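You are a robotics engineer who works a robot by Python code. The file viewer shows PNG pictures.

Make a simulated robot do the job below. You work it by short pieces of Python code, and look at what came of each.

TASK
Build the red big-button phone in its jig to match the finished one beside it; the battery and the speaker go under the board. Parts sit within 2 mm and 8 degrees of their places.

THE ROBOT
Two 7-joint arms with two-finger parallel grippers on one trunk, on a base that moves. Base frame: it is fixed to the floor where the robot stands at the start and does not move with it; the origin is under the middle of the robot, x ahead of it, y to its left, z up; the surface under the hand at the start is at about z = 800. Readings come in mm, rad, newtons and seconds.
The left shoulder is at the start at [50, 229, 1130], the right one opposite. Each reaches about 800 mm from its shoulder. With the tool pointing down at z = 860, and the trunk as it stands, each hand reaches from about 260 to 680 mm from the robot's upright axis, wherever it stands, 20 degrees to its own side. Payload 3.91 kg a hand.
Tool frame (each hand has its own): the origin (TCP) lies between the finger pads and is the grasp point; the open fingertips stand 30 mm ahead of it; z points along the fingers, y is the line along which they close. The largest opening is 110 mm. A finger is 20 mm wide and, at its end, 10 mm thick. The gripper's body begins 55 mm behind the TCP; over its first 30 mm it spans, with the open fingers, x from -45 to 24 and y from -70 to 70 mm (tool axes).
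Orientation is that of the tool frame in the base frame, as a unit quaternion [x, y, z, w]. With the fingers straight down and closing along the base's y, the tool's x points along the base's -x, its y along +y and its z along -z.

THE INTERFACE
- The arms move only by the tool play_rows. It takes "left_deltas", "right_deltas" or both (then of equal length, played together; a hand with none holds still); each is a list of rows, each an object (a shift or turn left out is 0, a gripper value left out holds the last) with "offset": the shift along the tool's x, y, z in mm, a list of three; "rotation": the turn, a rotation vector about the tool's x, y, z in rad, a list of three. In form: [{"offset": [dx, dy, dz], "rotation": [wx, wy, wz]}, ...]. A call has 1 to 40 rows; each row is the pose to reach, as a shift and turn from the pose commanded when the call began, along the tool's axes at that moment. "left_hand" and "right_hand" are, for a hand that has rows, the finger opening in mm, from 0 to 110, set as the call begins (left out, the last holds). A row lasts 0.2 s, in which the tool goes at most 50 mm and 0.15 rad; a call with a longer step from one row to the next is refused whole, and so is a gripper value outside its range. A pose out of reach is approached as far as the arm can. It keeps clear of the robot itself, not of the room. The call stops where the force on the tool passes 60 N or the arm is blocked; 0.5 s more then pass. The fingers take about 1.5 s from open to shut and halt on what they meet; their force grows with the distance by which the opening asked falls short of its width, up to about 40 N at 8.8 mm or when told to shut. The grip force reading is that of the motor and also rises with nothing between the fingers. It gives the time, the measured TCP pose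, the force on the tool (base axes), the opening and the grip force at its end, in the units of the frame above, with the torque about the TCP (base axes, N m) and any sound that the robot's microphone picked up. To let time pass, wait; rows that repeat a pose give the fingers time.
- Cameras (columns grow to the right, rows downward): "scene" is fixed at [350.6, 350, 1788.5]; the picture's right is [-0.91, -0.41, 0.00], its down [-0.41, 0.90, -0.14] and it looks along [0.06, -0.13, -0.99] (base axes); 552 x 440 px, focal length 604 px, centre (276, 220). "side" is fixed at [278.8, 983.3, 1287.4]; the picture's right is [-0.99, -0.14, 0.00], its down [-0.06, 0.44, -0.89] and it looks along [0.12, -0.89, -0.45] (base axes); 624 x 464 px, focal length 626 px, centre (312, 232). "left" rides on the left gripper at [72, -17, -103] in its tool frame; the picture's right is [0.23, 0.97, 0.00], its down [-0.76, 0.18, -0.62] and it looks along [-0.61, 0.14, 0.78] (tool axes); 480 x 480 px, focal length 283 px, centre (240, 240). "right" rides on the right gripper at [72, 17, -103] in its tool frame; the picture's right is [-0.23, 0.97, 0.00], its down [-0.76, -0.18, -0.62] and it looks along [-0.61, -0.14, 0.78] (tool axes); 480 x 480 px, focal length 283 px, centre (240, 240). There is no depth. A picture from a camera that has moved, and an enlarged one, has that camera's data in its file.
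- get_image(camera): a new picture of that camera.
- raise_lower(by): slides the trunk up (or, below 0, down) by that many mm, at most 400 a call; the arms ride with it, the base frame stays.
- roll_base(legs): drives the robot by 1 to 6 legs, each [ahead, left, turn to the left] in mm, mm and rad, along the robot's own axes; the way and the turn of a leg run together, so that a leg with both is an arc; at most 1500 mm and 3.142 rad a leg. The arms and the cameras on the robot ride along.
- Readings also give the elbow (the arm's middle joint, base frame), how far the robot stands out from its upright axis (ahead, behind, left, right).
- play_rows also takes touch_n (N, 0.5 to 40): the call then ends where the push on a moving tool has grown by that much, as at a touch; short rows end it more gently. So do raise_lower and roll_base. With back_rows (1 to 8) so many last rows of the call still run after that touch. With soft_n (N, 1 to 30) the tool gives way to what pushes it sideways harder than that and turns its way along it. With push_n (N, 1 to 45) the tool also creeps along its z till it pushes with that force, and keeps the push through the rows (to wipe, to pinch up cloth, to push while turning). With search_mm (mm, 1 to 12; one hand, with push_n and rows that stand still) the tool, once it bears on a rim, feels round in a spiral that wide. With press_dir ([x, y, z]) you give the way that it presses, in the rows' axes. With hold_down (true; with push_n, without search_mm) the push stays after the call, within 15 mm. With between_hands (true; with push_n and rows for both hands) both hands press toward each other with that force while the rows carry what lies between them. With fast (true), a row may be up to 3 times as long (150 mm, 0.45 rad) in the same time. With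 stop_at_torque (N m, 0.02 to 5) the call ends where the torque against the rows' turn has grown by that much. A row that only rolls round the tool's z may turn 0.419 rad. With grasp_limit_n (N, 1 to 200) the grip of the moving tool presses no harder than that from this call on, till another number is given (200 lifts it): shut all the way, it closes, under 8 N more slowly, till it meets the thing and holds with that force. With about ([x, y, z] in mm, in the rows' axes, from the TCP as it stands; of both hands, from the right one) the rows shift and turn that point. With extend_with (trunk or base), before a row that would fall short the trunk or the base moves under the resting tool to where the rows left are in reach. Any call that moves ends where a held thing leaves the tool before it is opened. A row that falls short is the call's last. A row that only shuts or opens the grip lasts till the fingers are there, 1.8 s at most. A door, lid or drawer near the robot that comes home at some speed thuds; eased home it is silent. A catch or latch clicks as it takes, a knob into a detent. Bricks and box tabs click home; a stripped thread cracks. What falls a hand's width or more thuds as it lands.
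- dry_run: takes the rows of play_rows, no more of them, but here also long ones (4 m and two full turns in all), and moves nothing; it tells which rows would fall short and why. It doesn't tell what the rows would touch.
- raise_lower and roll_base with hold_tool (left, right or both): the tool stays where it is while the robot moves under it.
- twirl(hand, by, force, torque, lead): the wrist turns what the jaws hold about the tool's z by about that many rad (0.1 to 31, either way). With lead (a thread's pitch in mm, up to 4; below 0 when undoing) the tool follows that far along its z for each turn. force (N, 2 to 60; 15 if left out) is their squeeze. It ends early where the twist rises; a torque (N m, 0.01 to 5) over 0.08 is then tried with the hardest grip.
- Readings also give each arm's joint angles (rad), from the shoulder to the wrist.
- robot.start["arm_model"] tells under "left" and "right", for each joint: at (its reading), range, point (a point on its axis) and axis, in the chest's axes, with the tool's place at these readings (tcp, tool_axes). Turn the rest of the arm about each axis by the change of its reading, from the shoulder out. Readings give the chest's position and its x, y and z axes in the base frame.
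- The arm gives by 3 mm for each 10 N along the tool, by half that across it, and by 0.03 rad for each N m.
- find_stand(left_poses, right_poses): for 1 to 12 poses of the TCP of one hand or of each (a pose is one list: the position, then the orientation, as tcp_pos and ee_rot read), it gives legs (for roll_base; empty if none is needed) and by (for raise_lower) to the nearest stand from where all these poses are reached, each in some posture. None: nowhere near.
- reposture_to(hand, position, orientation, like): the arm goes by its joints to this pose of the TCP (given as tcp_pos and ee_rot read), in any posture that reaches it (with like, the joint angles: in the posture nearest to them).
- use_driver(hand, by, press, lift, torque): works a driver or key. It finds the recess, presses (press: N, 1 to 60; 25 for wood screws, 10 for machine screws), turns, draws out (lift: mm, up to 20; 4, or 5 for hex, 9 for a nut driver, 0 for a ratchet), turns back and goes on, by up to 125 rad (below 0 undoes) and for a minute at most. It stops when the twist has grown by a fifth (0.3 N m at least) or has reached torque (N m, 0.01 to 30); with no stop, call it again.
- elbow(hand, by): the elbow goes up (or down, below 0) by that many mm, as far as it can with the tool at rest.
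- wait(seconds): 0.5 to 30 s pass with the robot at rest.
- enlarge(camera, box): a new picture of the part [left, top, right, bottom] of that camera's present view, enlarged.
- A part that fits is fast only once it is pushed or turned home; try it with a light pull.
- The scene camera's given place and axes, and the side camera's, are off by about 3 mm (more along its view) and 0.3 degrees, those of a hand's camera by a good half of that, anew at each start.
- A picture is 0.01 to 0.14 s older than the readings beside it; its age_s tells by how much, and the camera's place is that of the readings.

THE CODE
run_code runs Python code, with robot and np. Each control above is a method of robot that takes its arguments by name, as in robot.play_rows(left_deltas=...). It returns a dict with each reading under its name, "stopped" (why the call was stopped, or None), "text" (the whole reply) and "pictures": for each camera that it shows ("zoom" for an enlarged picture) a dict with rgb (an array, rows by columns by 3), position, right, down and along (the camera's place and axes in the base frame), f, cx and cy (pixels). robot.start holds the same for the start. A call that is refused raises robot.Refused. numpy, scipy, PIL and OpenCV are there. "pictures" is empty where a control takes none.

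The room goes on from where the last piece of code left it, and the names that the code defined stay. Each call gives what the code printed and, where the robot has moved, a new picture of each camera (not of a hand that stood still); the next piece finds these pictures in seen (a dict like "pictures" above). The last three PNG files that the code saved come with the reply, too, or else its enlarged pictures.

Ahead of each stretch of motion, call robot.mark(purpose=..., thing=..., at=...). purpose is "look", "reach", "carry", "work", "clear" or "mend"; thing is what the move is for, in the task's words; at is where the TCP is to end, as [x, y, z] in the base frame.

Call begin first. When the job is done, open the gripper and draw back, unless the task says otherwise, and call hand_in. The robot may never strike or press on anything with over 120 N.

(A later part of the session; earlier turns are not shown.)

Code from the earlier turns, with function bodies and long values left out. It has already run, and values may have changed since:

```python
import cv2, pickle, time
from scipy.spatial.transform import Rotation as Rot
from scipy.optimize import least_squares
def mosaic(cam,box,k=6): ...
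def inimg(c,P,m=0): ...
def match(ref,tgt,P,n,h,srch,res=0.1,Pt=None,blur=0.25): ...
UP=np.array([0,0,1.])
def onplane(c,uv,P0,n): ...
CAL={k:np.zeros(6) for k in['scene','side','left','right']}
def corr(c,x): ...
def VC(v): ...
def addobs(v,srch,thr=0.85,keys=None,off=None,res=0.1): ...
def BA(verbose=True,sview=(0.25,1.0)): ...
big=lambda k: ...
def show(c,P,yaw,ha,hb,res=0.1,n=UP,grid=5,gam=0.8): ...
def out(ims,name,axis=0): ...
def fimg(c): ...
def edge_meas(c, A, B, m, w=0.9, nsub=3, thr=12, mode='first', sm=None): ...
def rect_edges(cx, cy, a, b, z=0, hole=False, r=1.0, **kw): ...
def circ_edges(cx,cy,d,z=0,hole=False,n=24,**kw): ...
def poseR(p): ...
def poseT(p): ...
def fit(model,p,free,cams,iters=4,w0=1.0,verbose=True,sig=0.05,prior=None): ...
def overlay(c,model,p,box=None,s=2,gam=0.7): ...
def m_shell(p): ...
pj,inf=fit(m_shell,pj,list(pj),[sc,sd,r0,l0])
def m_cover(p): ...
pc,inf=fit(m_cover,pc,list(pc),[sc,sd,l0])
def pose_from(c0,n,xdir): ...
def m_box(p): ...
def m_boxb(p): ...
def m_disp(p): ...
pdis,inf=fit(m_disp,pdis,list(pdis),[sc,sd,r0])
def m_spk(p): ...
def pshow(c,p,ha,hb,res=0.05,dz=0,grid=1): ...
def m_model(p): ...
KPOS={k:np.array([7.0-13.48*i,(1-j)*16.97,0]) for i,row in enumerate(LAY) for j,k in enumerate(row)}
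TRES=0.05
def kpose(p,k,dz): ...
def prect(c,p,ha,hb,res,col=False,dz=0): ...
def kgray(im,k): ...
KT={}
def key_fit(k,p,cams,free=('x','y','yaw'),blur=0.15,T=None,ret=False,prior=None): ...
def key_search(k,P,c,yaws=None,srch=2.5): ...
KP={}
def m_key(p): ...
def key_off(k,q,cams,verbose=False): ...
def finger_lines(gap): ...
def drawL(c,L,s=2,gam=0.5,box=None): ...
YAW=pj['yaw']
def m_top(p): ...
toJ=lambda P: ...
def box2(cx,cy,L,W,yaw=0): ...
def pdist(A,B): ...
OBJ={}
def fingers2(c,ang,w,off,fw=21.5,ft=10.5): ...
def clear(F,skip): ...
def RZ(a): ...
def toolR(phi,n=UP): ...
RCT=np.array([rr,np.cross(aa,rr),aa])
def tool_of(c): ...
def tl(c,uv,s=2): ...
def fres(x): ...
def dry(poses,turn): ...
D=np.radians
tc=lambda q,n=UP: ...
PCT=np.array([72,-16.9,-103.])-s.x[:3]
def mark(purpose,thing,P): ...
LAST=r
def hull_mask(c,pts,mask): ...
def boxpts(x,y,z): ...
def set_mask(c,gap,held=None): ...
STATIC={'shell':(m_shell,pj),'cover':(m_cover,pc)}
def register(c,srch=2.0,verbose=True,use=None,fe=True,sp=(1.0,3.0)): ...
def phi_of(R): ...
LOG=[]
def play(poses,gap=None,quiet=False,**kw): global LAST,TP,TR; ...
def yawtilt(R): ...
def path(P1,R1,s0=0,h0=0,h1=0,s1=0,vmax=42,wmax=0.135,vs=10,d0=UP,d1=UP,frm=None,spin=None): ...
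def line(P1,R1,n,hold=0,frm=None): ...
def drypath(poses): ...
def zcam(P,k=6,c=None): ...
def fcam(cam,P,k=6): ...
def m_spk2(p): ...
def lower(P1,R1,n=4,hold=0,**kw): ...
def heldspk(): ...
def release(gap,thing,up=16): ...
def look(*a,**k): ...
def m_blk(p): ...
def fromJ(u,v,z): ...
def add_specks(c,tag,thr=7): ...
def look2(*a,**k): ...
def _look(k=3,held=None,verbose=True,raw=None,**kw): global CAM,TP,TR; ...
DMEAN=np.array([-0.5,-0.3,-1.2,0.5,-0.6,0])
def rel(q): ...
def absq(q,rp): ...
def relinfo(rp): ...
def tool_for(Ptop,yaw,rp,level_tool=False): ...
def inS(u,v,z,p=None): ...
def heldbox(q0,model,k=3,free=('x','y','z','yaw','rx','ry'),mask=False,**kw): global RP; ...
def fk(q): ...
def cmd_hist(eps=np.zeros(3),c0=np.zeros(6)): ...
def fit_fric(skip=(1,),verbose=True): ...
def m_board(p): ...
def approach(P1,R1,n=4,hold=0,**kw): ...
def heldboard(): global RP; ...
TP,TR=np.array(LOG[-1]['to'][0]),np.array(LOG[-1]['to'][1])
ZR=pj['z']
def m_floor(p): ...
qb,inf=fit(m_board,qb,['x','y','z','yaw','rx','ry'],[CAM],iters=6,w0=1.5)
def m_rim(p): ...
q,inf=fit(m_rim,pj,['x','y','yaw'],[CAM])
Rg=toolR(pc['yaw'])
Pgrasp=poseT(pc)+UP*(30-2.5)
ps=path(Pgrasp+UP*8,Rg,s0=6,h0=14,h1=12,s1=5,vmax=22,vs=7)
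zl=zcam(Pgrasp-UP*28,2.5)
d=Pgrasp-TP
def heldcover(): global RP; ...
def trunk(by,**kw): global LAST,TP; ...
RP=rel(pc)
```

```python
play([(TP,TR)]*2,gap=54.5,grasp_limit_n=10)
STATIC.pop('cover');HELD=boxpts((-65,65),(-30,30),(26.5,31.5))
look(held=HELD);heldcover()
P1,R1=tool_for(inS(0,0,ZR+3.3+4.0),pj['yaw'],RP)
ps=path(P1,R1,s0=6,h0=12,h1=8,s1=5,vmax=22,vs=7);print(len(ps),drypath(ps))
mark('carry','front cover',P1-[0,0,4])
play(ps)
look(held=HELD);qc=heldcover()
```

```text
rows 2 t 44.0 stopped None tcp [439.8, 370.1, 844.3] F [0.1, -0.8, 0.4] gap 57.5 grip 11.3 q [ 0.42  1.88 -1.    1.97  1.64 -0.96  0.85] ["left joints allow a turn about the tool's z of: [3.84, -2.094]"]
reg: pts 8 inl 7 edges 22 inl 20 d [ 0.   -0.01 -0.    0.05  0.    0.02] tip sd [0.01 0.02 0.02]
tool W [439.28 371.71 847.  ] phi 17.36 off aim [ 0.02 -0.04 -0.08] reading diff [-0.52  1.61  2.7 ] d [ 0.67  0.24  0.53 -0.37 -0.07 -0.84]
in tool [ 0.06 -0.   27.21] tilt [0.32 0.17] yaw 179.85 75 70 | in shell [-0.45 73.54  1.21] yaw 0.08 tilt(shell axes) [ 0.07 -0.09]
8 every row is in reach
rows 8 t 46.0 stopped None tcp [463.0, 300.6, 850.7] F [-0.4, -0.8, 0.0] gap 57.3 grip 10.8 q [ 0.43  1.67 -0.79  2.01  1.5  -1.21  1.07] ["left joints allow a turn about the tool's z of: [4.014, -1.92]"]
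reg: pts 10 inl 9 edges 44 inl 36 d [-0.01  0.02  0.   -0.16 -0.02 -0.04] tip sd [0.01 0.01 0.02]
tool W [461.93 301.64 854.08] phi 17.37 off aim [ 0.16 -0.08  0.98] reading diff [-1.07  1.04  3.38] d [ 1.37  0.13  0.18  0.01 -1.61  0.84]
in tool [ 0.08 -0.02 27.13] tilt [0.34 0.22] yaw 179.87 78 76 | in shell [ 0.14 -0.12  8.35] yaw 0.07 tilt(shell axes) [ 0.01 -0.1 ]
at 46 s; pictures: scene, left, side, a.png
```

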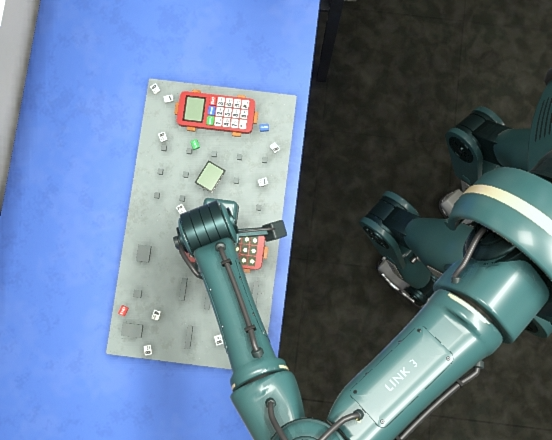

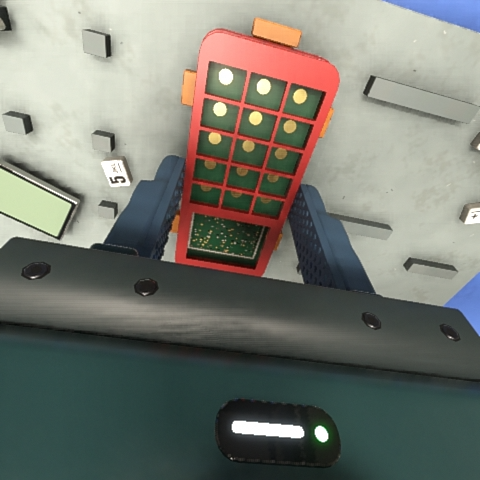

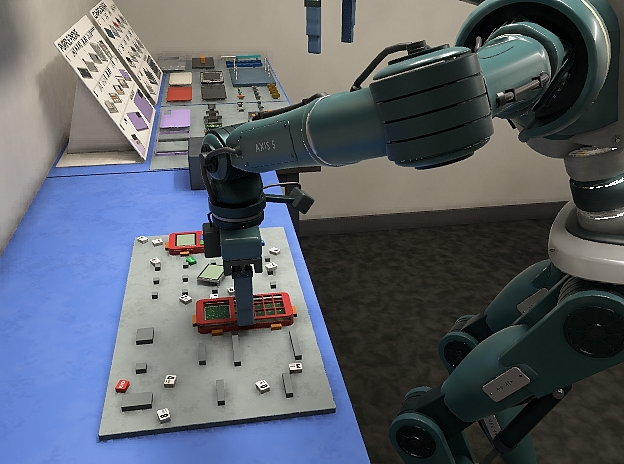

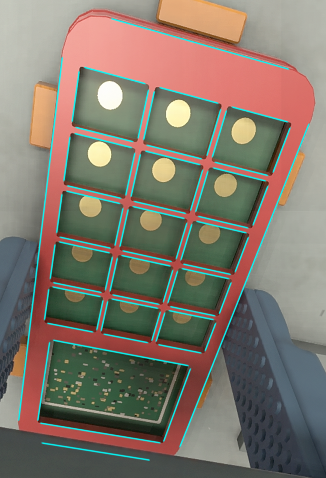

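```python
def push(n,rows=4,**kw):
    r=play([(TP.copy(),TR.copy())]*rows,push_n=n,**kw);return r
push(3,4)
look(held=HELD);qc=heldcover()
```

```text
rows 4 t 47.1 stopped None tcp [463.0, 300.2, 848.1] F [-0.2, 0.5, 1.9] gap 57.3 grip 11.2 q [ 0.42  1.67 -0.8   2.    1.5  -1.2   1.07] ["left joints allow a turn about the tool's z of: [4.014, -1.92]"]
reg: pts 9 inl 8 edges 44 inl 36 d [ 0.01 -0.01 -0.    0.07  0.06 -0.  ] tip sd [0.01 0.01 0.02]
tool W [461.78 301.78 850.2 ] phi 17.36 off aim [-0.14  0.13 -3.87] reading diff [-1.22  1.58  2.1 ] d [ 1.49 -0.13 -0.53 -1.32 -0.22  1.51]
in tool [ 0.09 -0.03 27.12] tilt [0.35 0.25] yaw 179.88 77 76 | in shell [0.05 0.03 4.49] yaw 0.04 tilt(shell axes) [-0.04 -0.13]
at 47 s; pictures: scene, left, side, a.png
```

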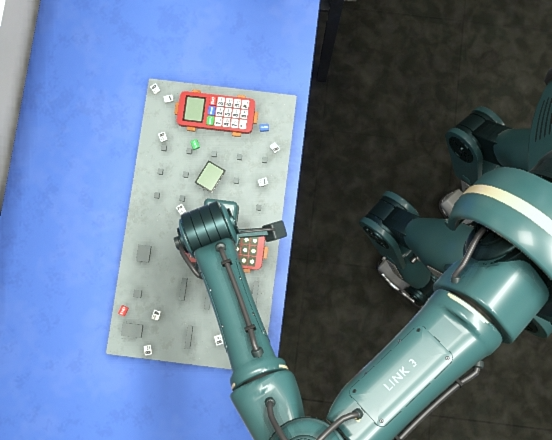

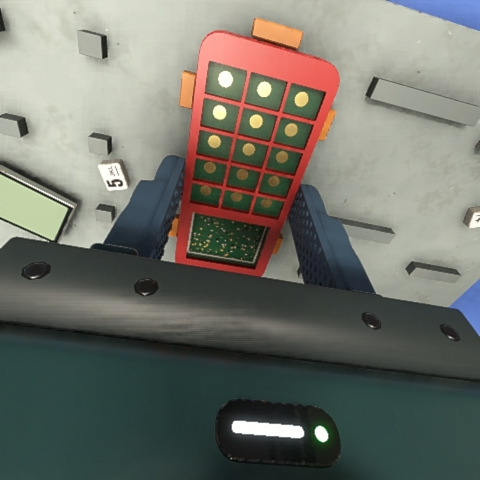

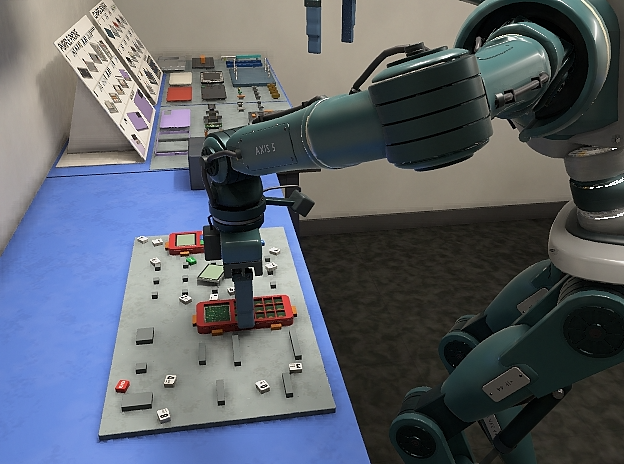

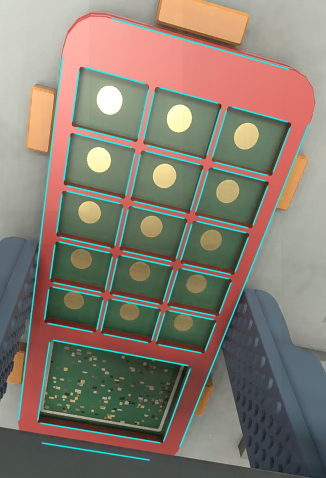

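```python
mark('work','front cover',TP-[0,0,1.2])
push(11,6)
look(held=HELD);qc=heldcover()
```

```text
rows 6 t 48.5 stopped None tcp [462.6, 300.2, 847.9] F [-1.7, 0.1, 11.7] gap 57.3 grip 11.2 q [ 0.42  1.66 -0.8   2.    1.49 -1.2   1.07] ["left joints allow a turn about the tool's z of: [4.014, -1.92]", 'heard: snap']
reg: pts 9 inl 8 edges 46 inl 38 d [-0.   -0.01 -0.    0.08 -0.03  0.01] tip sd [0.01 0.01 0.02]
tool W [461.67 301.3  848.98] phi 17.38 off aim [-0.12 -0.47 -1.22] reading diff [-0.93  1.1   1.08] d [ 1.23  0.35  0.48 -1.33  1.19 -0.96]
in tool [ 0.08 -0.   27.1 ] tilt [0.17 0.26] yaw 179.88 77 76 | in shell [-0.13 -0.35  3.29] yaw 0.07 tilt(shell axes) [-0.02 -0.08]
at 49 s; pictures: scene, side, a.png
```

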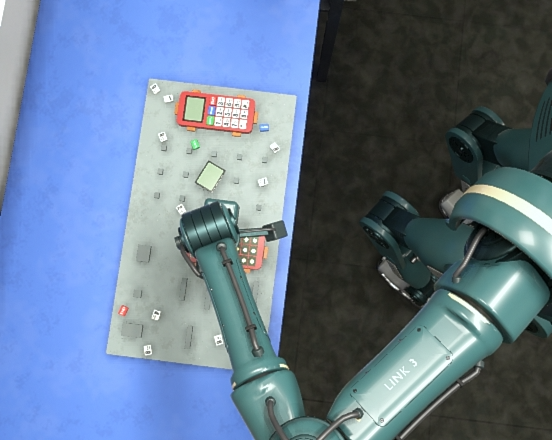

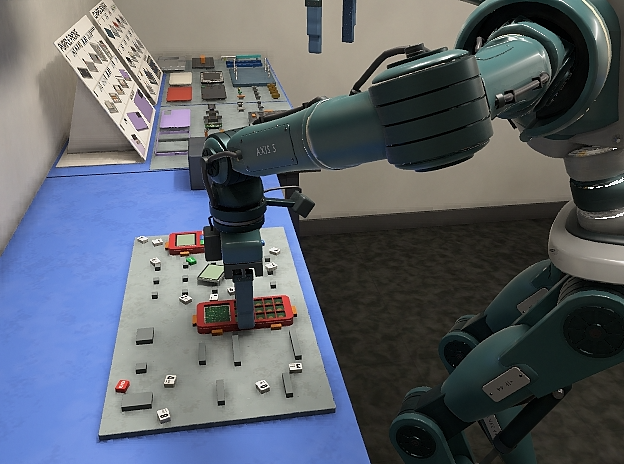

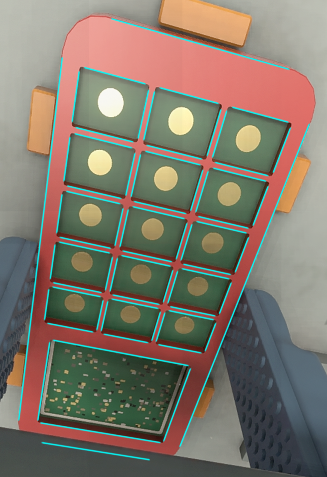

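```python
TP=TP-UP*3.2
P1=TP+UP*20;mark('clear','front cover',P1)
play([(TP+UP*3,TR)]+line(P1,TR,3,frm=(TP+UP*3,TR)),gap=63.5)
look()
PC=dict(qc)
def upd_cover(c=None,verbose=True,mask=None):
    c=CAM if c is None else c
    q,inf=fit(m_cover_now,PC,['x','y','yaw'],[c],verbose=False,iters=4,w0=0.8)
    if inf and inf['inl']>12:
        PC.update(x=q['x'],y=q['y'],yaw=q['yaw'])
    if verbose: print('cover',toJ(poseT(PC))[:2],round(np.degrees(PC['yaw']-YAW),2),inf['n'],inf['inl'])
    return inf
DONE=set()
def m_cover_now(p):
    E=rect_edges(0,0,p['L'],p['W'],0,r=9,nsub=6)+rect_edges(p['wx'],0,p['wL'],p['wW'],0,hole=True,nsub=3)
    for k,v in KPOS.items():
        if k not in DONE: E+=rect_edges(v[0]+0.03,v[1],p['hL'],p['hW'],0,hole=True,nsub=1,w=0.6)
    return E
q,inf=fit(m_cover,PC,['x','y','z','yaw','rx','ry'],[CAM]);PC.update(q);PC.update(rx=0,ry=0,z=ZR+3.3)
upd_cover()
qb2,inf=fit(lambda p:[e for e in m_board(p)[4:]],qb,['x','y','yaw'],[CAM]);print('board in cover',poseR(PC).T@(poseT(qb2)-poseT(PC)),np.degrees(qb2['yaw']-PC['yaw']))
zs=fcam('side',poseT(PC),5);out(zs['img'][100:400],'a.png')
```

```text
rows 4 t 49.7 stopped None tcp [463.9, 301.0, 864.7] F [0.0, -0.3, 0.2] gap 63.5 grip 0.1 q [ 0.44  1.7  -0.78  2.02  1.53 -1.22  1.07] ["left joints allow a turn about the tool's z of: [4.014, -1.92]"]
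reg: pts 14 inl 13 edges 66 inl 53 d [ 0.    0.01 -0.   -0.04 -0.01  0.01] tip sd [0.01 0.01 0.02]
tool W [461.32 302.38 866.04] phi 17.37 off aim [-0.34  1.08  0.26] reading diff [-2.58  1.38  1.34] d [ 1.5   0.58  0.59 -1.46  0.12 -0.51]
{'x': 461.5, 'y': 301.34, 'z': 821.99, 'yaw': 17.51, 'L': 125.38, 'W': 57.45, 'wx': 35.97, 'wL': 34.67, 'wW': 44.66, 'k0': 7.03, 'pu': 13.48, 'pv': 16.97, 'hL': 12.13, 'hW': 15.6, 'rx': -0.02, 'ry': -0.01} n 89 inl 82 med 0.021 [(89, 82)]
cover [0.4  0.09] 0.03 89 80
{'x': 461.55, 'y': 301.36, 'z': 817.84, 'yaw': 17.38, 'rx': -0.05, 'ry': 0.03, 'L': 120.06, 'W': 52.15, 'r': 8.0, 'fx': 35.96, 'fL': 34.09, 'fW': 44.05, 'pd': 5.96} n 90 inl 90 med 0.019 [(90, 90)]
board in cover [ 0.02 -0.01 -4.05] -0.12130871973696707
at 50 s; pictures: scene, left, side, a.png
```

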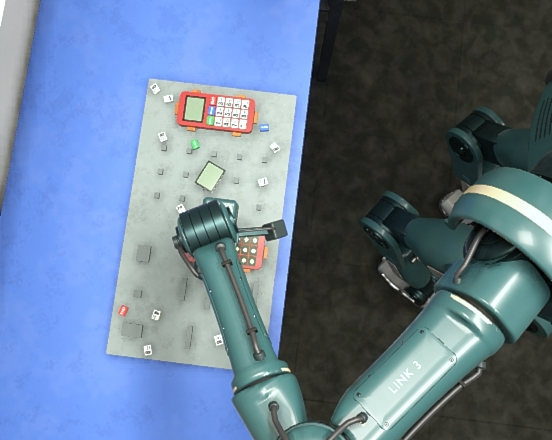

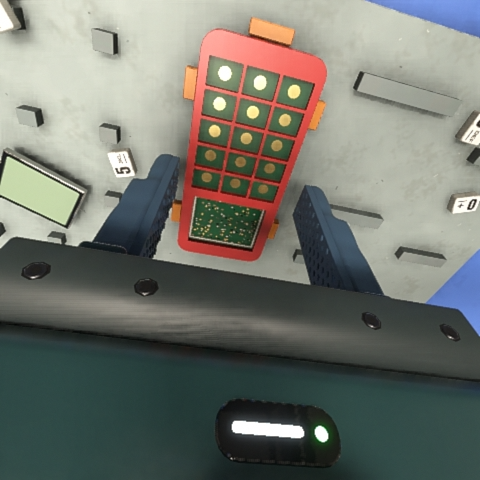

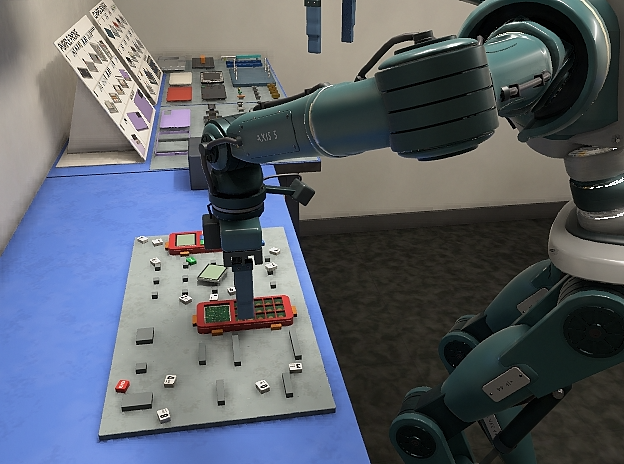

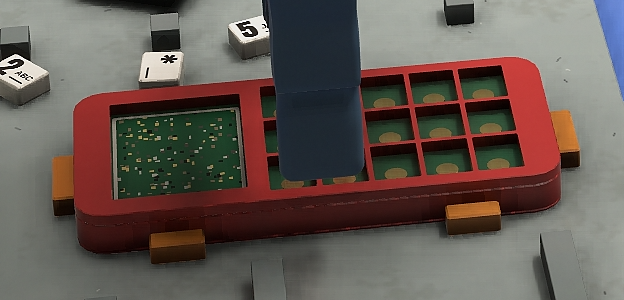

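```python
LOGS=LOG
npush=[i for i,e in enumerate(LOG) if 'snap' in e['r']['text']][0]
def res(x,raw=False):
    H=cmd_hist(x[:3]*1e-3,np.concatenate([x[3:6],x[6:9]*1e-3]))[:npush-1]
    E=np.array([np.concatenate([h[0],h[1]*1e3]) for h in H])
    return E if raw else np.concatenate([(E/[.5,.5,.5,3,3,3]).ravel(),x[:3]/4])
s=least_squares(res,np.zeros(9));E=res(s.x,True);print(s.x)
for e,l in zip(E,LOG): print(l['n'],e[:3],e[3:].round(1))
print(E.std(0));print(np.corrcoef(E[:,:3].T))
out(np.zeros((8,8,3),np.uint8),'a.png')
```

```text
[ 0.71  4.74 -2.02 -0.21  0.24  0.36 -1.21 -1.8   0.71]
10 [ 0.11 -0.49 -0.1 ] [1.8 2.1 0.6]
3 [ 0.14 -0.48 -0.1 ] [1.8 2.1 0.6]
3 [-0.04 -0.31 -0.33] [3.2 1.9 2.7]
11 [-0.13 -0.97 -0.54] [1.6 1.1 3.2]
4 [ 0.74 -0.41  0.42] [1.5 0.3 3.4]
3 [ 0.36 -0.11  0.42] [ 1.  -0.1  4. ]
4 [ 0.74 -0.6  -0.39] [ 1. -1.  4.]
9 [-0.37 -1.42 -0.18] [ 3.4  0.8 -5.2]
4 [ 0.1   0.41 -0.53] [-0.6 -1.5 -5.5]
2 [ 0.25  0.15 -0.62] [-0.4 -2.1 -5.8]
17 [ 0.7   0.4  -0.07] [-3.7 -0.4  3.4]
4 [-0.44  0.66 -0.48] [-4.7 -0.8  2.4]
3 [ 0.26  0.17 -0.14] [-5.1 -0.8  2.5]
6 [-0.51  0.23  1.  ] [-5.1 -0.9  2.1]
1 [-0.81  0.31  0.16] [-4.7 -1.6  2.3]
4 [-0.03 -0.24 -1.32] [3.6 2.  2.4]
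7 [-0.88  1.28  0.51] [ 1.8  1.6 -1.4]
5 [-0.18  0.49  1.33] [ 2.1  0.2 -1.6]
4 [-0.18  0.49  1.33] [ 2.1  0.2 -1.6]
15 [0.49 0.2  0.23] [-3.8  0.  -3.4]
5 [-0.1   0.67  0.06] [-4.  -0.2 -3.5]
3 [-0.21  0.32  0.08] [-3.   0.7 -3.5]
4 [-0.01 -0.78 -0.74] [-2.8 -0.2 -3.8]
[0.43 0.61 0.63 3.03 1.22 3.29]
[[ 1.   -0.3  -0.19]
 [-0.3   1.    0.41]
 [-0.19  0.41  1.  ]]
at 50 s; pictures: a.png
```

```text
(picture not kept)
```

```python
Ee=Rot.from_rotvec(np.array([0.6,4.3,-1.8])*1e-3).as_matrix();tip_=np.array([0,0,30.])
RCT=RCT@Ee;PCT=Ee.T@(PCT-tip_)+tip_
TP,TR=tool_of(CAM)
CM=TP.copy();PV=np.array([0.25,0.25,0.25]);FRESH=False
def play(poses,gap=None,quiet=False,**kw):
    # poses are meant for the commanded pose CM; the hand lands within about 0.5 mm of it
    global TP,TR,LAST,CM,PV,FRESH
    rows=[dict(offset=[float(v) for v in TR.T@(p-CM)],rotation=[float(v) for v in Rot.from_matrix(TR.T@R).as_rotvec()]) for p,R in poses]
    rows=[{k:[0.0 if abs(x)<1e-7 else x for x in v] for k,v in r.items()} for r in rows]
    if gap is not None: kw['left_hand']=float(gap)
    r=robot.play_rows(left_deltas=rows,**kw);LAST=r
    LOG.append(dict(frm=(CM.copy(),TR.copy()),to=poses[-1],n=len(rows),r={k:v for k,v in r.items() if k!='pictures'}))
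    d=poses[-1][0]-CM;dist=np.linalg.norm(d)
    if max(np.linalg.norm(p-CM) for p,_ in poses)>1e-6:
        FRESH=True;PV=PV+0.005+(0.002*dist)**2;CM=np.array(poses[-1][0],float);TP=CM.copy()
    TR=np.array(poses[-1][1])
    extra=[l for l in r['text'].split('\n') if not any(l.startswith(s) for s in('clock','left_','right_','trunk','robot x','stands out','chest','at ','left joints'))]
    if not quiet: print(f"> {len(rows)} rows t={r['clock']} F={r['left_force']} gap={r['left_finger_gap']} grip={r['left_gripper_force']} q7={r['left_joint angles'][6]}",r['stopped'] or '',extra or '')
    return r
def still(n): return [(CM.copy(),TR.copy())]*n
def look(k=3,held=None,verbose=True,raw=None,**kw):
    global CAM,TP,TR,CM,PV,FRESH
    if raw is None: time.sleep(1.0);raw=mosaic('left',[0,0,480,300],k)
    c=set_mask(corr(raw,CAL['left']+DMEAN),LAST['left_finger_gap'],held)
    c1=register(c,srch=4.5,verbose=False,**kw);c1=set_mask(c1,LAST['left_finger_gap'],held)
    c2=register(c1,srch=1.0,verbose=False,**kw);c2['raw']=raw;d=c1['d']+c2['d']
    npt=sum(e<0.1 for _,e in c2['PO']);ne=int((abs(c2['e2'])<0.08).sum())
    p,R=tool_of(c2);drot=np.degrees(Rot.from_matrix(R@TR.T).as_rotvec())
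    good=(npt>=3 or ne>=25) and abs(d[3:]).max()<9 and c2['sd'].max()<0.15
    CAM=c2;CAM['good']=good
    if verbose or not good: print(f'  look pts {npt}/{len(c2["PO"])} edges {ne}/{len(c2["e2"])} sd {c2["sd"].max():.2f} off cmd {p-CM} rot {drot}','' if good else f'POOR {d}')
    if good:
        TP,TR=p,R
        if FRESH: K=PV/(PV+0.25);CM=CM+K*(TP-CM);PV=PV*(1-K)
        FRESH=False
    else:
        CAM['C']=TP+TR@PCT;CAM['R']=RCT@TR.T
    return CAM
def path(P1,R1,frm=None,_p=path,**kw): return _p(P1,R1,frm=(CM,TR) if frm is None else frm,**kw)
def line(P1,R1,n,hold=0,frm=None,_l=line): return _l(P1,R1,n,hold,(CM,TR) if frm is None else frm)
def drypath(poses):
    rows=[dict(offset=[float(v) for v in TR.T@(p-CM)],rotation=[float(v) for v in Rot.from_matrix(TR.T@R).as_rotvec()]) for p,R in poses]
    return robot.dry_run(left_deltas=rows)['text'].split('\nat ')[0]
def descend(P1,R1=None,n=3,**kw):
    R1=TR if R1 is None else R1
    P0,Ra=CM.copy(),TR.copy();rv=Rot.from_matrix(Ra.T@R1).as_rotvec();o=[]
    for i in range(1,n+1):
        t=i/n;f=3*t*t-2*t**3;g=min(1,2*t);p=P0+(P1-P0)*g;p[2]=P0[2]+(P1[2]-P0[2])*f
        o.append((p,Ra@Rot.from_rotvec(rv*g).as_matrix()))
    return play(o,**kw)
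def tiny(): out(np.zeros((8,8,3),np.uint8),'a.png')
Rg=toolR(pdis['yaw']);Pgrasp=poseT(pdis)+UP*(30-2.1)
ps=path(Pgrasp+UP*8,Rg,h0=8,h1=14,s1=4,vmax=30);print(drypath(ps))
mark('reach','display',Pgrasp)
play(ps,gap=50,grasp_limit_n=200)
look()
descend(Pgrasp)
look()
RP=rel(pdis);print(relinfo(RP))
zl=zcam(Pgrasp-UP*28,3);out(drawL(zl,finger_lines(LAST['left_finger_gap']+1.4)@TR.T+TP,0.8),'a.png')
```

```text
every row is in reach
> 7 rows t=51.5 F=[0.1, -0.2, 0.3] gap=50.2 grip=0.1 q7=0.73  
  look pts 13/14 edges 30/52 sd 0.02 off cmd [ 1.6  -0.97 -1.7 ] rot [-0.13  0.35 -0.32] 
> 3 rows t=52.4 F=[0.4, 0.3, 0.3] gap=50.2 grip=0.0 q7=0.73  
  look pts 11/11 edges 28/48 sd 0.02 off cmd [ 0.15  0.21 -0.25] rot [-0.03  0.01  0.05] 
in tool [-0.04 -0.13 27.65] tilt [ 0.35 -0.3 ] yaw 179.72
at 52 s; pictures: scene, left, side, a.png
```

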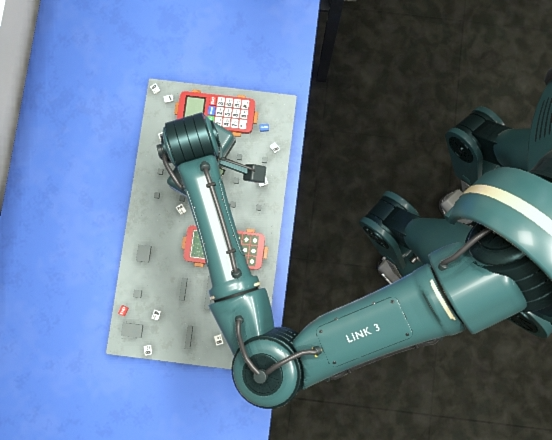

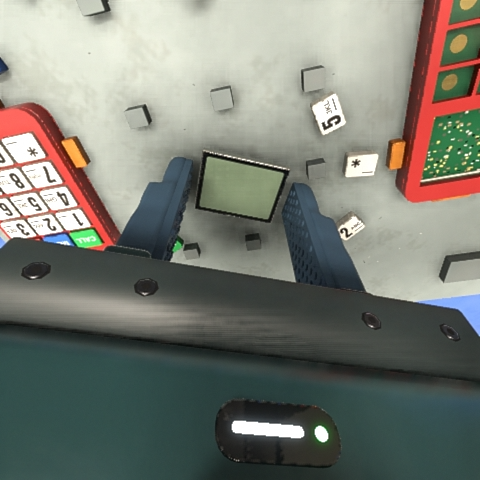

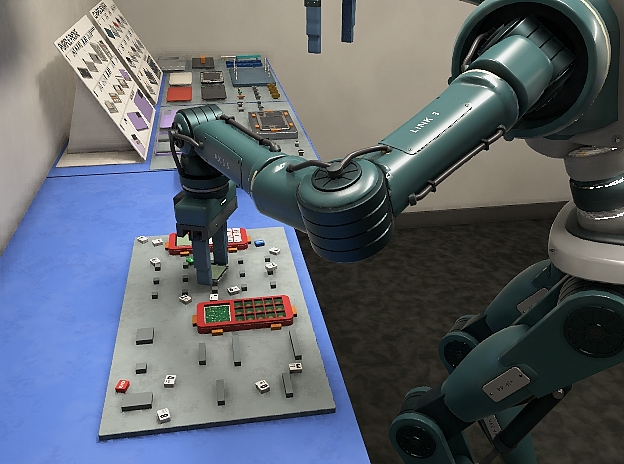

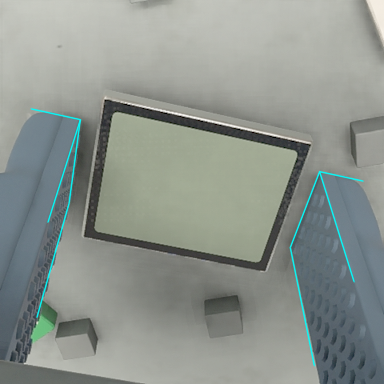

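```python
play(still(2),gap=41.2,grasp_limit_n=8)
HELD=boxpts((-18.5,18.5),(-23.5,23.5),(27,32.5))
def m_scr(p): return rect_edges(0,0,p['gL'],p['gW'],0,r=2.5,nsub=5,mode='max')
def helddisp():
    global RP
    zl=zcam(TP+TR@RP[0],3.5)
    q,inf=fit(m_scr,absq(pdis,RP),['x','y','z','yaw','rx','ry'],[zl],verbose=False);RP=rel(q)
    print('  ',relinfo(RP),inf['n'],inf['inl'],'| in cover',poseR(PC).T@(poseT(q)-poseT(PC)),'yaw %.2f'%np.degrees(q['yaw']-PC['yaw']),'tilt',np.degrees([q['rx'],q['ry']]))
    out(overlay(zl,m_scr,q,box=[0,0,480,480],s=0.8),'a.png');return q
look(held=HELD);helddisp()
ZC=PC['z']=821.99
P1,R1=tool_for(inS(PC['wx'],0,ZC+3.9+3.5,PC),PC['yaw'],RP)
ps=path(P1,R1,s0=6,h0=14,h1=10,s1=5,vmax=30,vs=7)
mark('carry','display',P1-[0,0,5])
play(ps)
look(held=HELD);upd_cover();qd=helddisp()
```

```text
> 2 rows t=53.4 F=[-0.3, 1.1, -0.9] gap=43.4 grip=8.6 q7=0.73  
  look pts 11/12 edges 27/47 sd 0.02 off cmd [ 0.12  0.08 -0.12] rot [ 0.02 -0.03  0.02] 
   in tool [-0.02  0.01 27.72] tilt [ 0.44 -0.32] yaw 179.89 20 20 | in cover [  38.3 -112.2   -1.4] yaw -24.16 tilt [ 0.12 -0.15]
> 8 rows t=55.2 F=[0.2, 0.3, 0.6] gap=43.4 grip=8.5 q7=0.977  
  look pts 3/3 edges 33/46 sd 0.02 off cmd [-0.07 -0.51 -0.5 ] rot [-0.17 -0.08  0.17] 
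cover [0.35 0.11] 0.04 57 54
   in tool [-0.    0.02 27.69] tilt [ 0.42 -0.29] yaw 179.90 20 20 | in cover [35.8  -0.56  6.94] yaw 0.15 tilt [-0.2  -0.07]
at 55 s; pictures: scene, left, side, a.png
```

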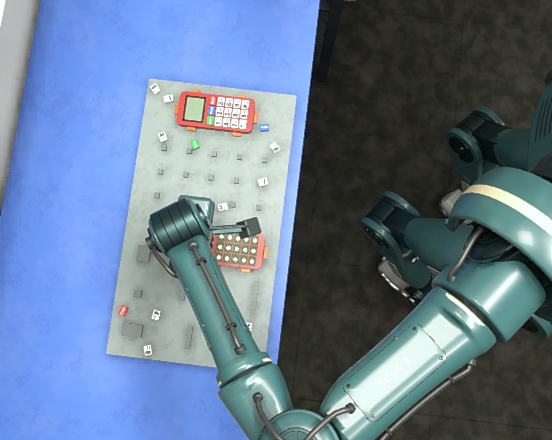

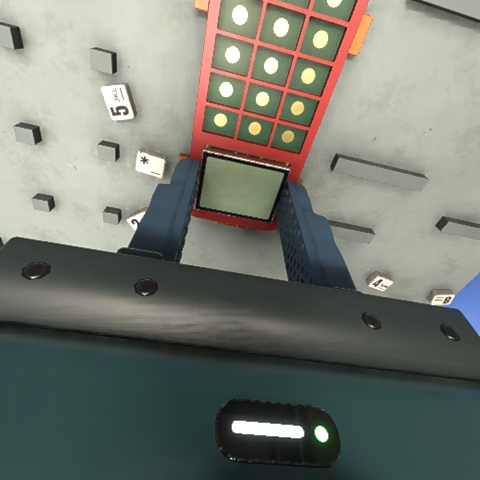

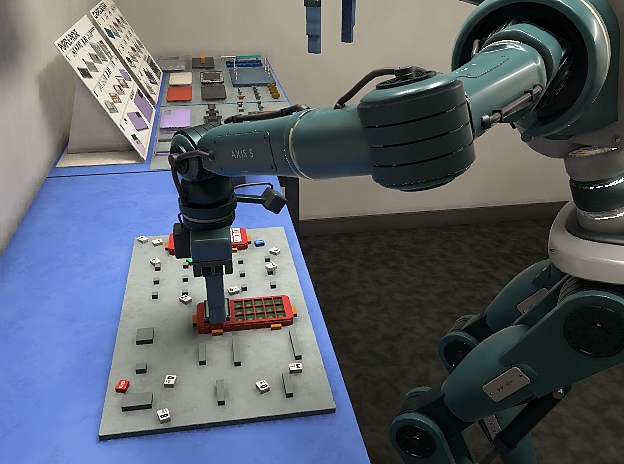

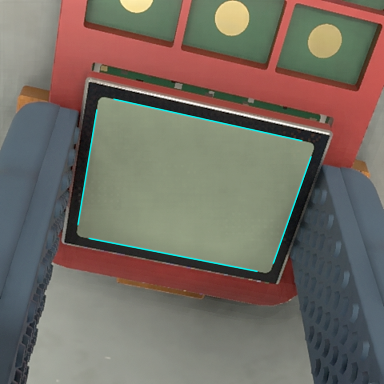

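```python
def creep(dvec,n=3,rows=4,**kw):
    global CM,PV,TP
    d=TR.T@dvec;d/=np.linalg.norm(d)
    r=play(still(rows),push_n=n,press_dir=[float(v) for v in d],**kw);return r
def after_creep(P0):
    # the command went along with the hand, and lies deeper by the arm's give
    global CM,PV
    CM=CM+(TP-P0)-UP*0.3*max(0,LAST['left_force'][2]);PV=PV+0.05
P0=TP.copy();dv=inS(PC['wx'],0,ZC+3.9-0.4,PC)-poseT(qd);print(dv)
creep(dv)
look(held=HELD);after_creep(P0);print(TP-P0);upd_cover();qd=helddisp();print('tips',TP[2]-30.3-ZC)
```

```text
[-0.01  0.59 -3.44]
> 4 rows t=56.3 F=[0.2, 0.6, 1.7] gap=43.4 grip=9.0 q7=0.976  
  look pts 3/3 edges 32/45 sd 0.02 off cmd [ 0.07 -0.15 -4.01] rot [ 0.05 -0.   -0.07] 
[ 0.11  0.17 -3.7 ]
cover [0.36 0.09] 0.03 56 53
   in tool [-0.    0.02 27.69] tilt [ 0.42 -0.29] yaw 179.90 20 20 | in cover [35.95 -0.39  3.24] yaw 0.09 tilt [-0.15 -0.07]
tips 0.6268537313076195
at 56 s; pictures: scene, left, side, a.png
```

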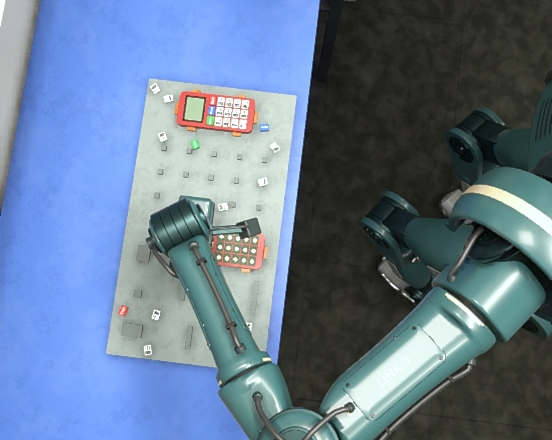

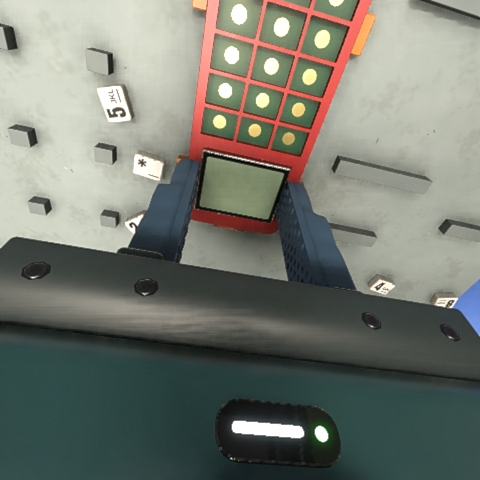

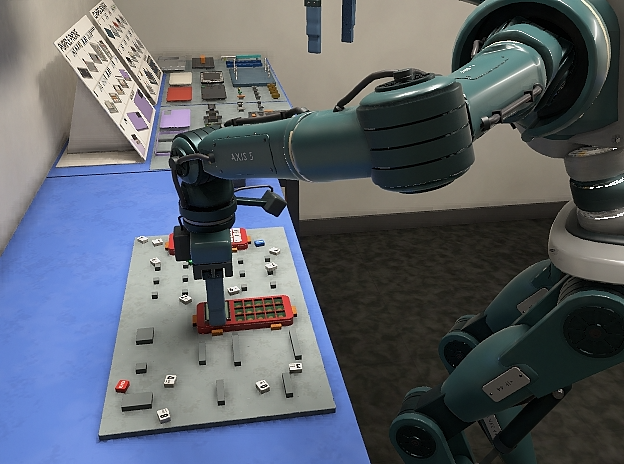

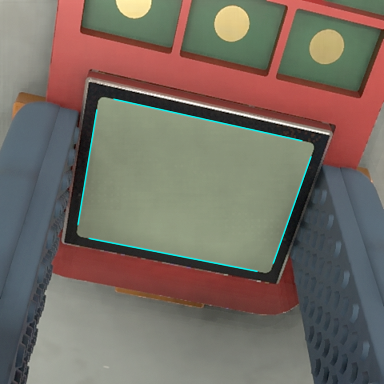

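```python
def release(gap,thing,up=16,**kw):
    P1=CM+UP*up;mark('clear',thing,P1)
    return play(still(1)+line(P1,TR,3 if up>7 else 2),gap=gap,**kw)
release(47.5,'display',up=7)
look();upd_cover()
q0=dict(pdis,**pose_from(inS(PC['wx'],0,ZC+0.5,PC),UP,poseR(PC)[:,0]))
zl=zcam(poseT(q0),3.5);qd,inf=fit(m_scr,q0,['x','y','z','yaw','rx','ry'],[zl],w0=1.5,iters=5);print('in cover',poseR(PC).T@(poseT(qd)-poseT(PC)))
out(overlay(zl,m_scr,qd,box=[0,0,480,480],s=0.8),'a.png')
```

```text
> 3 rows t=58.1 F=[-0.2, 0.3, 0.1] gap=47.3 grip=0.1 q7=0.977  
  look pts 3/3 edges 30/44 sd 0.02 off cmd [-1.05 -0.04 -0.66] rot [ 0.02  0.   -0.02] 
cover [0.34 0.28] 0.11 68 58
{'x': 495.79, 'y': 312.28, 'z': 823.13, 'yaw': 17.73, 'rx': 0.01, 'ry': -0.16, 'L': 32.79, 'W': 42.88, 'gL': 28.59, 'gW': 38.78, 'gx': -0.03, 'gy': 0.04} n 20 inl 20 med 0.002 [(20, 20)]
in cover [36.01 -0.13  1.14]
at 58 s; pictures: scene, left, side, a.png
```

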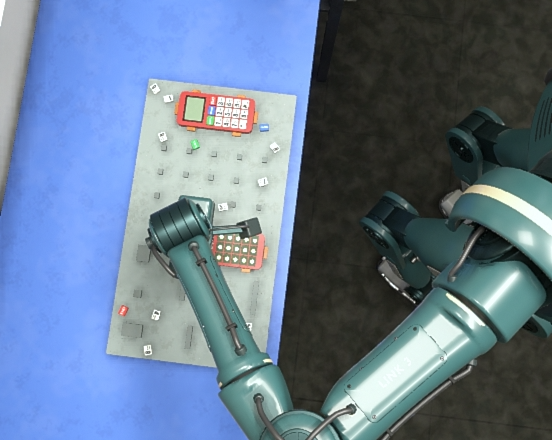

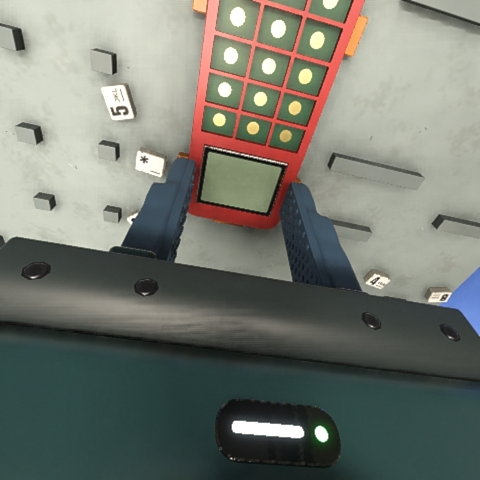

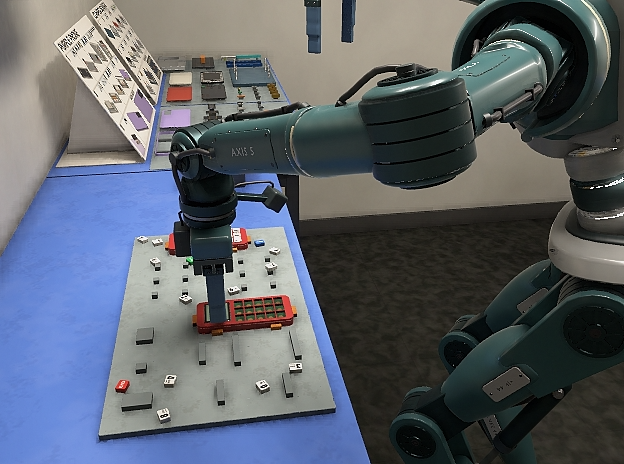

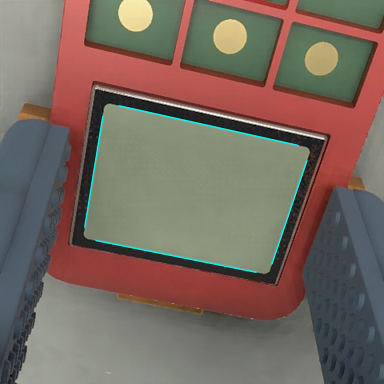

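```python
mark('work','display',inS(PC['wx'],0,ZC+30.3,PC))
P0=TP.copy()
play(still(7),gap=18,push_n=10,grasp_limit_n=200)
look();after_creep(P0);upd_cover();print(TP-P0,'tips',TP[2]-30.3-ZC)
zl=zcam(poseT(q0),3.5);out(overlay(zl,m_scr,dict(qd,z=ZC),box=[0,0,480,480],s=0.8),'a.png')
```

```text
> 7 rows t=60.0 F=[0.1, 1.6, 9.5] gap=18.8 grip=0.6 q7=0.981  ['heard: snap']
  look pts 7/7 edges 28/47 sd 0.02 off cmd [-0.29 -0.4  -7.45] rot [ 0.21 -0.19  0.04] 
cover [0.33 0.17] 0.07 56 53
[ 0.37 -0.38 -7.03] tips -0.2624882165029021
at 60 s; pictures: scene, left, side, a.png
```

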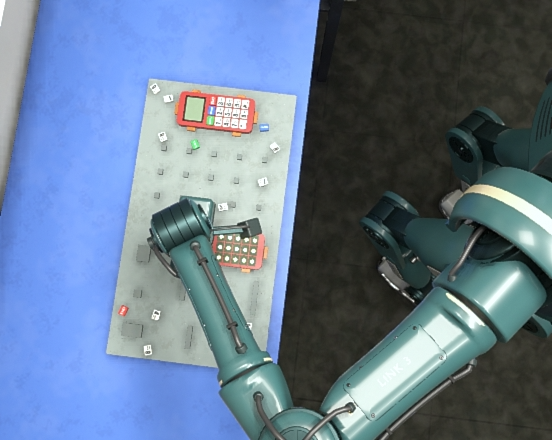

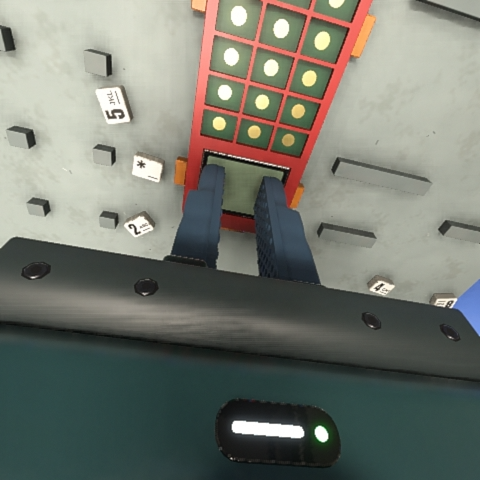

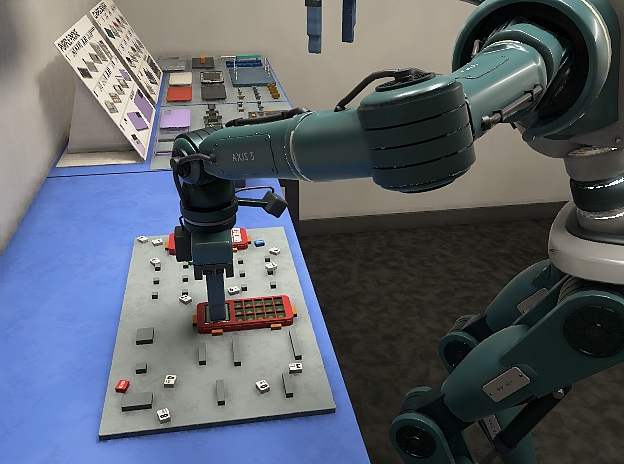

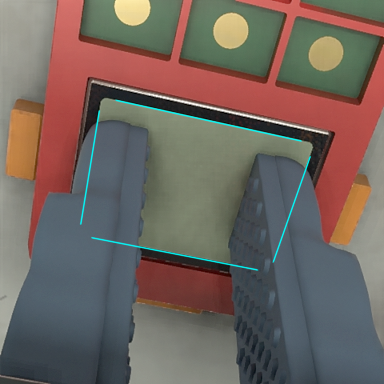

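```python
def best_grip(k,axis,skip):
    P=toJ(poseT(KP[k]))[:2];a=KP[k]['yaw']-YAW+(0 if axis=='short' else np.pi/2);w=11.5 if axis=='short' else 15
    near={n:o for n,o in OBJ.items() if n not in skip and np.linalg.norm(o-P,axis=1).min()<45 or (n=='Mshell' and np.linalg.norm(P-[43.7,-221.5])<110) or (n=='Jshell' and np.linalg.norm(P)<90)}
    best=None
    for off in np.arange(-10,10.1,1.0):
        if abs(off)>(9 if axis=='short' else 7): continue
        for op in(4,5,6):
            for dy in(-0.7,0,0.7):
                c=P+dy*np.array([np.cos(a),np.sin(a)])
                F=fingers2(c,a,w+op,off,fw=20.6,ft=10.4)
                cl=min([pdist(f,o) for f in F for o in near.values()]+[9]);own=op/2-abs(dy)
                s=min(cl,own,2.6)-0.03*abs(off)-0.01*op
                if best is None or s>best[0]: best=(s,off,op,dy,cl,own)
    return best
GR={}
for k in KP:
    skip=['key'+k]+{'7':['post41'],'1':['key9'],'*':['key5']}.get(k,[])
    for ax in('short','long'):
        b=best_grip(k,ax,skip);GR[k,ax]=b;print(k,ax,np.array(b),end=' | ')
    print()
tiny()
```

```text
CALL short [ 0.05 -9.    4.    0.7   0.36  1.3 ] | CALL long [1.34 2.   5.   0.7  1.45 1.8 ] | 
MENU short [2.42 4.   6.   0.   3.44 3.  ] | MENU long [-0.25 -7.    4.    0.7   0.    1.3 ] | 
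END short [2.54 0.   6.   0.   3.12 3.  ] | END long [ 2.36 -6.    6.    0.    3.42  3.  ] | 
1 short [ 2.36 -6.    6.    0.    3.17  3.  ] | 1 long [ 0.46  7.    4.   -0.7   0.71  1.3 ] | 
2 short [ 2.39 -5.    6.    0.    3.2   3.  ] | 2 long [1.64 7.   4.   0.   1.89 2.  ] | 
3 short [1.14 4.   4.   0.7  1.42 1.3 ] | 3 long [2.45 3.   6.   0.   2.91 3.  ] | 
4 short [2.54 0.   6.   0.   9.   3.  ] | 4 long [2.54 0.   6.   0.   4.49 3.  ] | 
5 short [2.54 0.   6.   0.   4.98 3.  ] | 5 long [-7.33  0.    4.    0.7  -7.29  1.3 ] | 
6 short [2.54 0.   6.   0.   3.86 3.  ] | 6 long [-4.47 -7.    4.   -0.7  -4.22  1.3 ] | 
7 short [2.54 0.   6.   0.   9.   3.  ] | 7 long [2.54 0.   6.   0.   9.   3.  ] | 
8 short [2.54 0.   6.   0.   9.   3.  ] | 8 long [2.39 5.   6.   0.   3.12 3.  ] | 
9 short [2.54 0.   6.   0.   9.   3.  ] | 9 long [1.05 7.   4.   0.7  1.3  1.3 ] | 
* short [2.54 0.   6.   0.   3.06 3.  ] | * long [-5.17  7.    4.    0.7  -4.92  1.3 ] | 
0 short [2.54 0.   6.   0.   2.87 3.  ] | 0 long [2.54 0.   6.   0.   7.09 3.  ] | 
# short [ 2.3  -8.    6.    0.    3.02  3.  ] | # long [2.54 0.   6.   0.   8.15 3.  ] |
at 60 s; pictures: a.png
```

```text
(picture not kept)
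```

```python
OPT={}
for k in KP:
    yj=np.degrees(KP[k]['yaw']-YAW);OPT[k]=[]
    for ax,phs in(('short',(-72.5,107.5)),('long',(17.5,-162.5))):
        if GR[k,ax][0]<2.2 and not(k=='CALL' and ax=='long'): continue
        for pp in phs:
            for w in(-360,0,360):
                pk=pp+yj+w
                if -135<=pk<=(80 if KP[k]['y']<200 else 112) and abs(pk-pp)<=195 and pp>-150: OPT[k].append((ax,pk,pp))
dist={k:np.linalg.norm(poseT(KP[k])[:2]-inS(*KPOS[k][:2],0,PC)[:2]) for k in KP}
beam={(frozenset(),17.5):(0,[])}
for step in range(15):
    nb={}
    for (S,ph),(cst,seq) in beam.items():
        for k in KP:
            if k in S or (k=='1' and '9' not in S) or (k=='*' and '5' not in S): continue
            for ax,pk,pp in OPT[k]:
                base=dist[k]/40+2;c=cst+max(base,abs(pk-ph)/7.7)+max(base,abs(pk-pp)/7.7)+0.01*abs(pk-ph)+0.05*abs(GR[k,ax][1])
                key=(S|{k},pp)
                if key not in nb or c<nb[key][0]: nb[key]=(c,seq+[(k,ax,round(pk,1),pp)])
    beam=nb
cst,SEQ=min(beam.values(),key=lambda v:v[0]);print(cst)
for s_ in SEQ: print(s_,GR[s_[0],s_[1]][1:4])
tiny()
```

```text
299.79385140224304
('7', 'short', np.float64(43.6), -72.5) (np.float64(0.0), 6, 0)
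('END', 'short', np.float64(-89.2), -72.5) (np.float64(0.0), 6, 0)
('0', 'short', np.float64(-50.5), -72.5) (np.float64(0.0), 6, 0)
('9', 'short', np.float64(-32.8), 107.5) (np.float64(0.0), 6, 0)
('#', 'long', np.float64(62.6), 17.5) (np.float64(0.0), 6, 0)
('5', 'short', np.float64(35.6), 107.5) (np.float64(0.0), 6, 0)
('1', 'short', np.float64(37.3), -72.5) (np.float64(-6.0), 6, 0)
('2', 'short', np.float64(-33.0), 107.5) (np.float64(-5.0), 6, 0)
('4', 'short', np.float64(96.4), -72.5) (np.float64(0.0), 6, 0)
('*', 'short', np.float64(-79.4), 107.5) (np.float64(0.0), 6, 0)
('3', 'long', np.float64(105.8), 17.5) (np.float64(3.0), 6, 0)
('CALL', 'long', np.float64(45.1), 17.5) (np.float64(2.0), 5, 0.7)
('MENU', 'short', np.float64(28.5), -72.5) (np.float64(4.0), 6, 0)
('8', 'short', np.float64(-56.8), -72.5) (np.float64(0.0), 6, 0)
('6', 'short', np.float64(-44.3), 107.5) (np.float64(0.0), 6, 0)
at 60 s; pictures: a.png
```

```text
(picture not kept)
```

```python
KH=6.4;TIP=30.3
XX,YY=np.meshgrid((np.arange(KT['7'].shape[1])-KT['7'].shape[1]//2)*TRES,(np.arange(KT['7'].shape[0])-KT['7'].shape[0]//2)*TRES)
def key_fit(k,p,cams,free=('x','y','yaw'),blur=0.15,wx=4.9,wy=6.7,T=None):
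    M=((abs(XX)<=wx)&(abs(YY)<=wy)).astype(np.float32);sel=M[::2,::2]>0
    def prep(I):
        I=I.astype(np.float32);g=lambda s:cv2.GaussianBlur(I*M,(0,0),s/TRES)/(cv2.GaussianBlur(M,(0,0),s/TRES)+1e-6)
        o=(g(blur)-g(1.5))[::2,::2][sel];return (o-o.mean())/(o.std()+1e-6)
    Tb=prep(KT[k] if T is None else T);sc_={'x':1,'y':1,'z':1,'yaw':0.15,'rx':0.15,'ry':0.15}
    def res(x):
        q=dict(p,**{f:p.get(f,0)+v*sc_[f] for f,v in zip(free,x)})
        return np.concatenate([prep(kgray(prect(c,q,4.9,6.7,TRES,True),k))-Tb for c in cams])
    x=np.zeros(len(free))
    for it in range(30):
        r=res(x);J=np.array([(res(x+e*0.04)-res(x-e*0.04))/0.08 for e in np.eye(len(free))]).T
        dx=-np.linalg.solve(J.T@J+1e-3*np.eye(len(free)),J.T@r);x+=np.clip(dx,-0.5,0.5)
        if abs(dx).max()<0.002: break
    return dict(p,**{f:p.get(f,0)+v*sc_[f] for f,v in zip(free,x)}),1-(res(x)**2).mean()/2
def m_keyo(p): return rect_edges(0,0,11.5,15,-0.4,r=1.2)+rect_edges(0,0,11.5,15,-6.1,r=1.2)
def kview(c,q,s=0.7): return overlay(c,m_keyo,q,box=[60,60,420,420],s=s*1.33)
CUR={}
def grasp_pose(k):
    _,off,op,dy,_,_=GR[k,CUR['ax']];a=KP[k]['yaw']+(0 if CUR['ax']=='short' else np.pi/2)
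    return poseT(KP[k])+off*np.array([-np.sin(a),np.cos(a),0])+dy*np.array([np.cos(a),np.sin(a),0])+UP*(30-2.0)
def kreach(i,pre=8):
    k,ax,pk,pp=SEQ[i];CUR.clear();CUR.update(k=k,ax=ax,pk=pk,pp=pp,w=11.5 if ax=='short' else 15.,i=i)
    Pg=grasp_pose(k);Rg=toolR(D(pk));CUR.update(Pg=Pg,Rg=Rg)
    far=np.linalg.norm((Pg-CM)[:2])
    ps=path(Pg+UP*pre,Rg,s0=10,h0=12+far*0.04,h1=12+far*0.04,s1=7,vs=9,vmax=38)
    t=drypath(ps)
    if t!='every row is in reach': print(t);raise RuntimeError('reach')
    mark('reach','key '+k,Pg)
    play(ps,gap=CUR['w']+GR[k,ax][2],grasp_limit_n=200)
    look();return CAM['good']
def kdown():
    descend(CUR['Pg']);return kcheck()
def kcheck():
    global RP
    look();k=CUR['k'];zl=zcam(poseT(KP[k]),6)
    q,n=key_fit(k,KP[k],[zl],blur=0.3,wx=4.4,wy=6.2);q,n=key_fit(k,q,[zl],wx=4.4,wy=6.2)
    RP=rel(q);print('  key',k,'ncc %.2f'%n,'moved',(poseT(q)-poseT(KP[k]))[:2],relinfo(RP),'depth %.2f'%(30-RP[0][2]))
    CUR['ims']=[kview(zl,q)];out(CUR['ims'],'a.png',1)
    return CAM['good'] and 1.3<30-RP[0][2]<2.9 and abs(RP[0][1])<2.2 and n>0.8
kreach(0) and kdown()
```

```text
> 8 rows t=61.9 F=[0.3, -0.4, 0.6] gap=17.4 grip=0.1 q7=1.868  
  look pts 10/11 edges 8/23 sd 0.03 off cmd [-0.77  0.4  -3.07] rot [-0.35  0.39 -0.06] 
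> 3 rows t=63.0 F=[-0.4, 0.3, 0.1] gap=17.4 grip=0.0 q7=1.861  
  look pts 10/10 edges 9/21 sd 0.03 off cmd [-0.23  1.02 -0.68] rot [-0.08  0.01 -0.05] 
  key 7 ncc 0.98 moved [0.02 0.05] in tool [ 0.21 -0.85 27.32] tilt [ 0.59 -0.04] yaw 90.06 depth 2.68
at 63 s; pictures: scene, left, side, a.png
```

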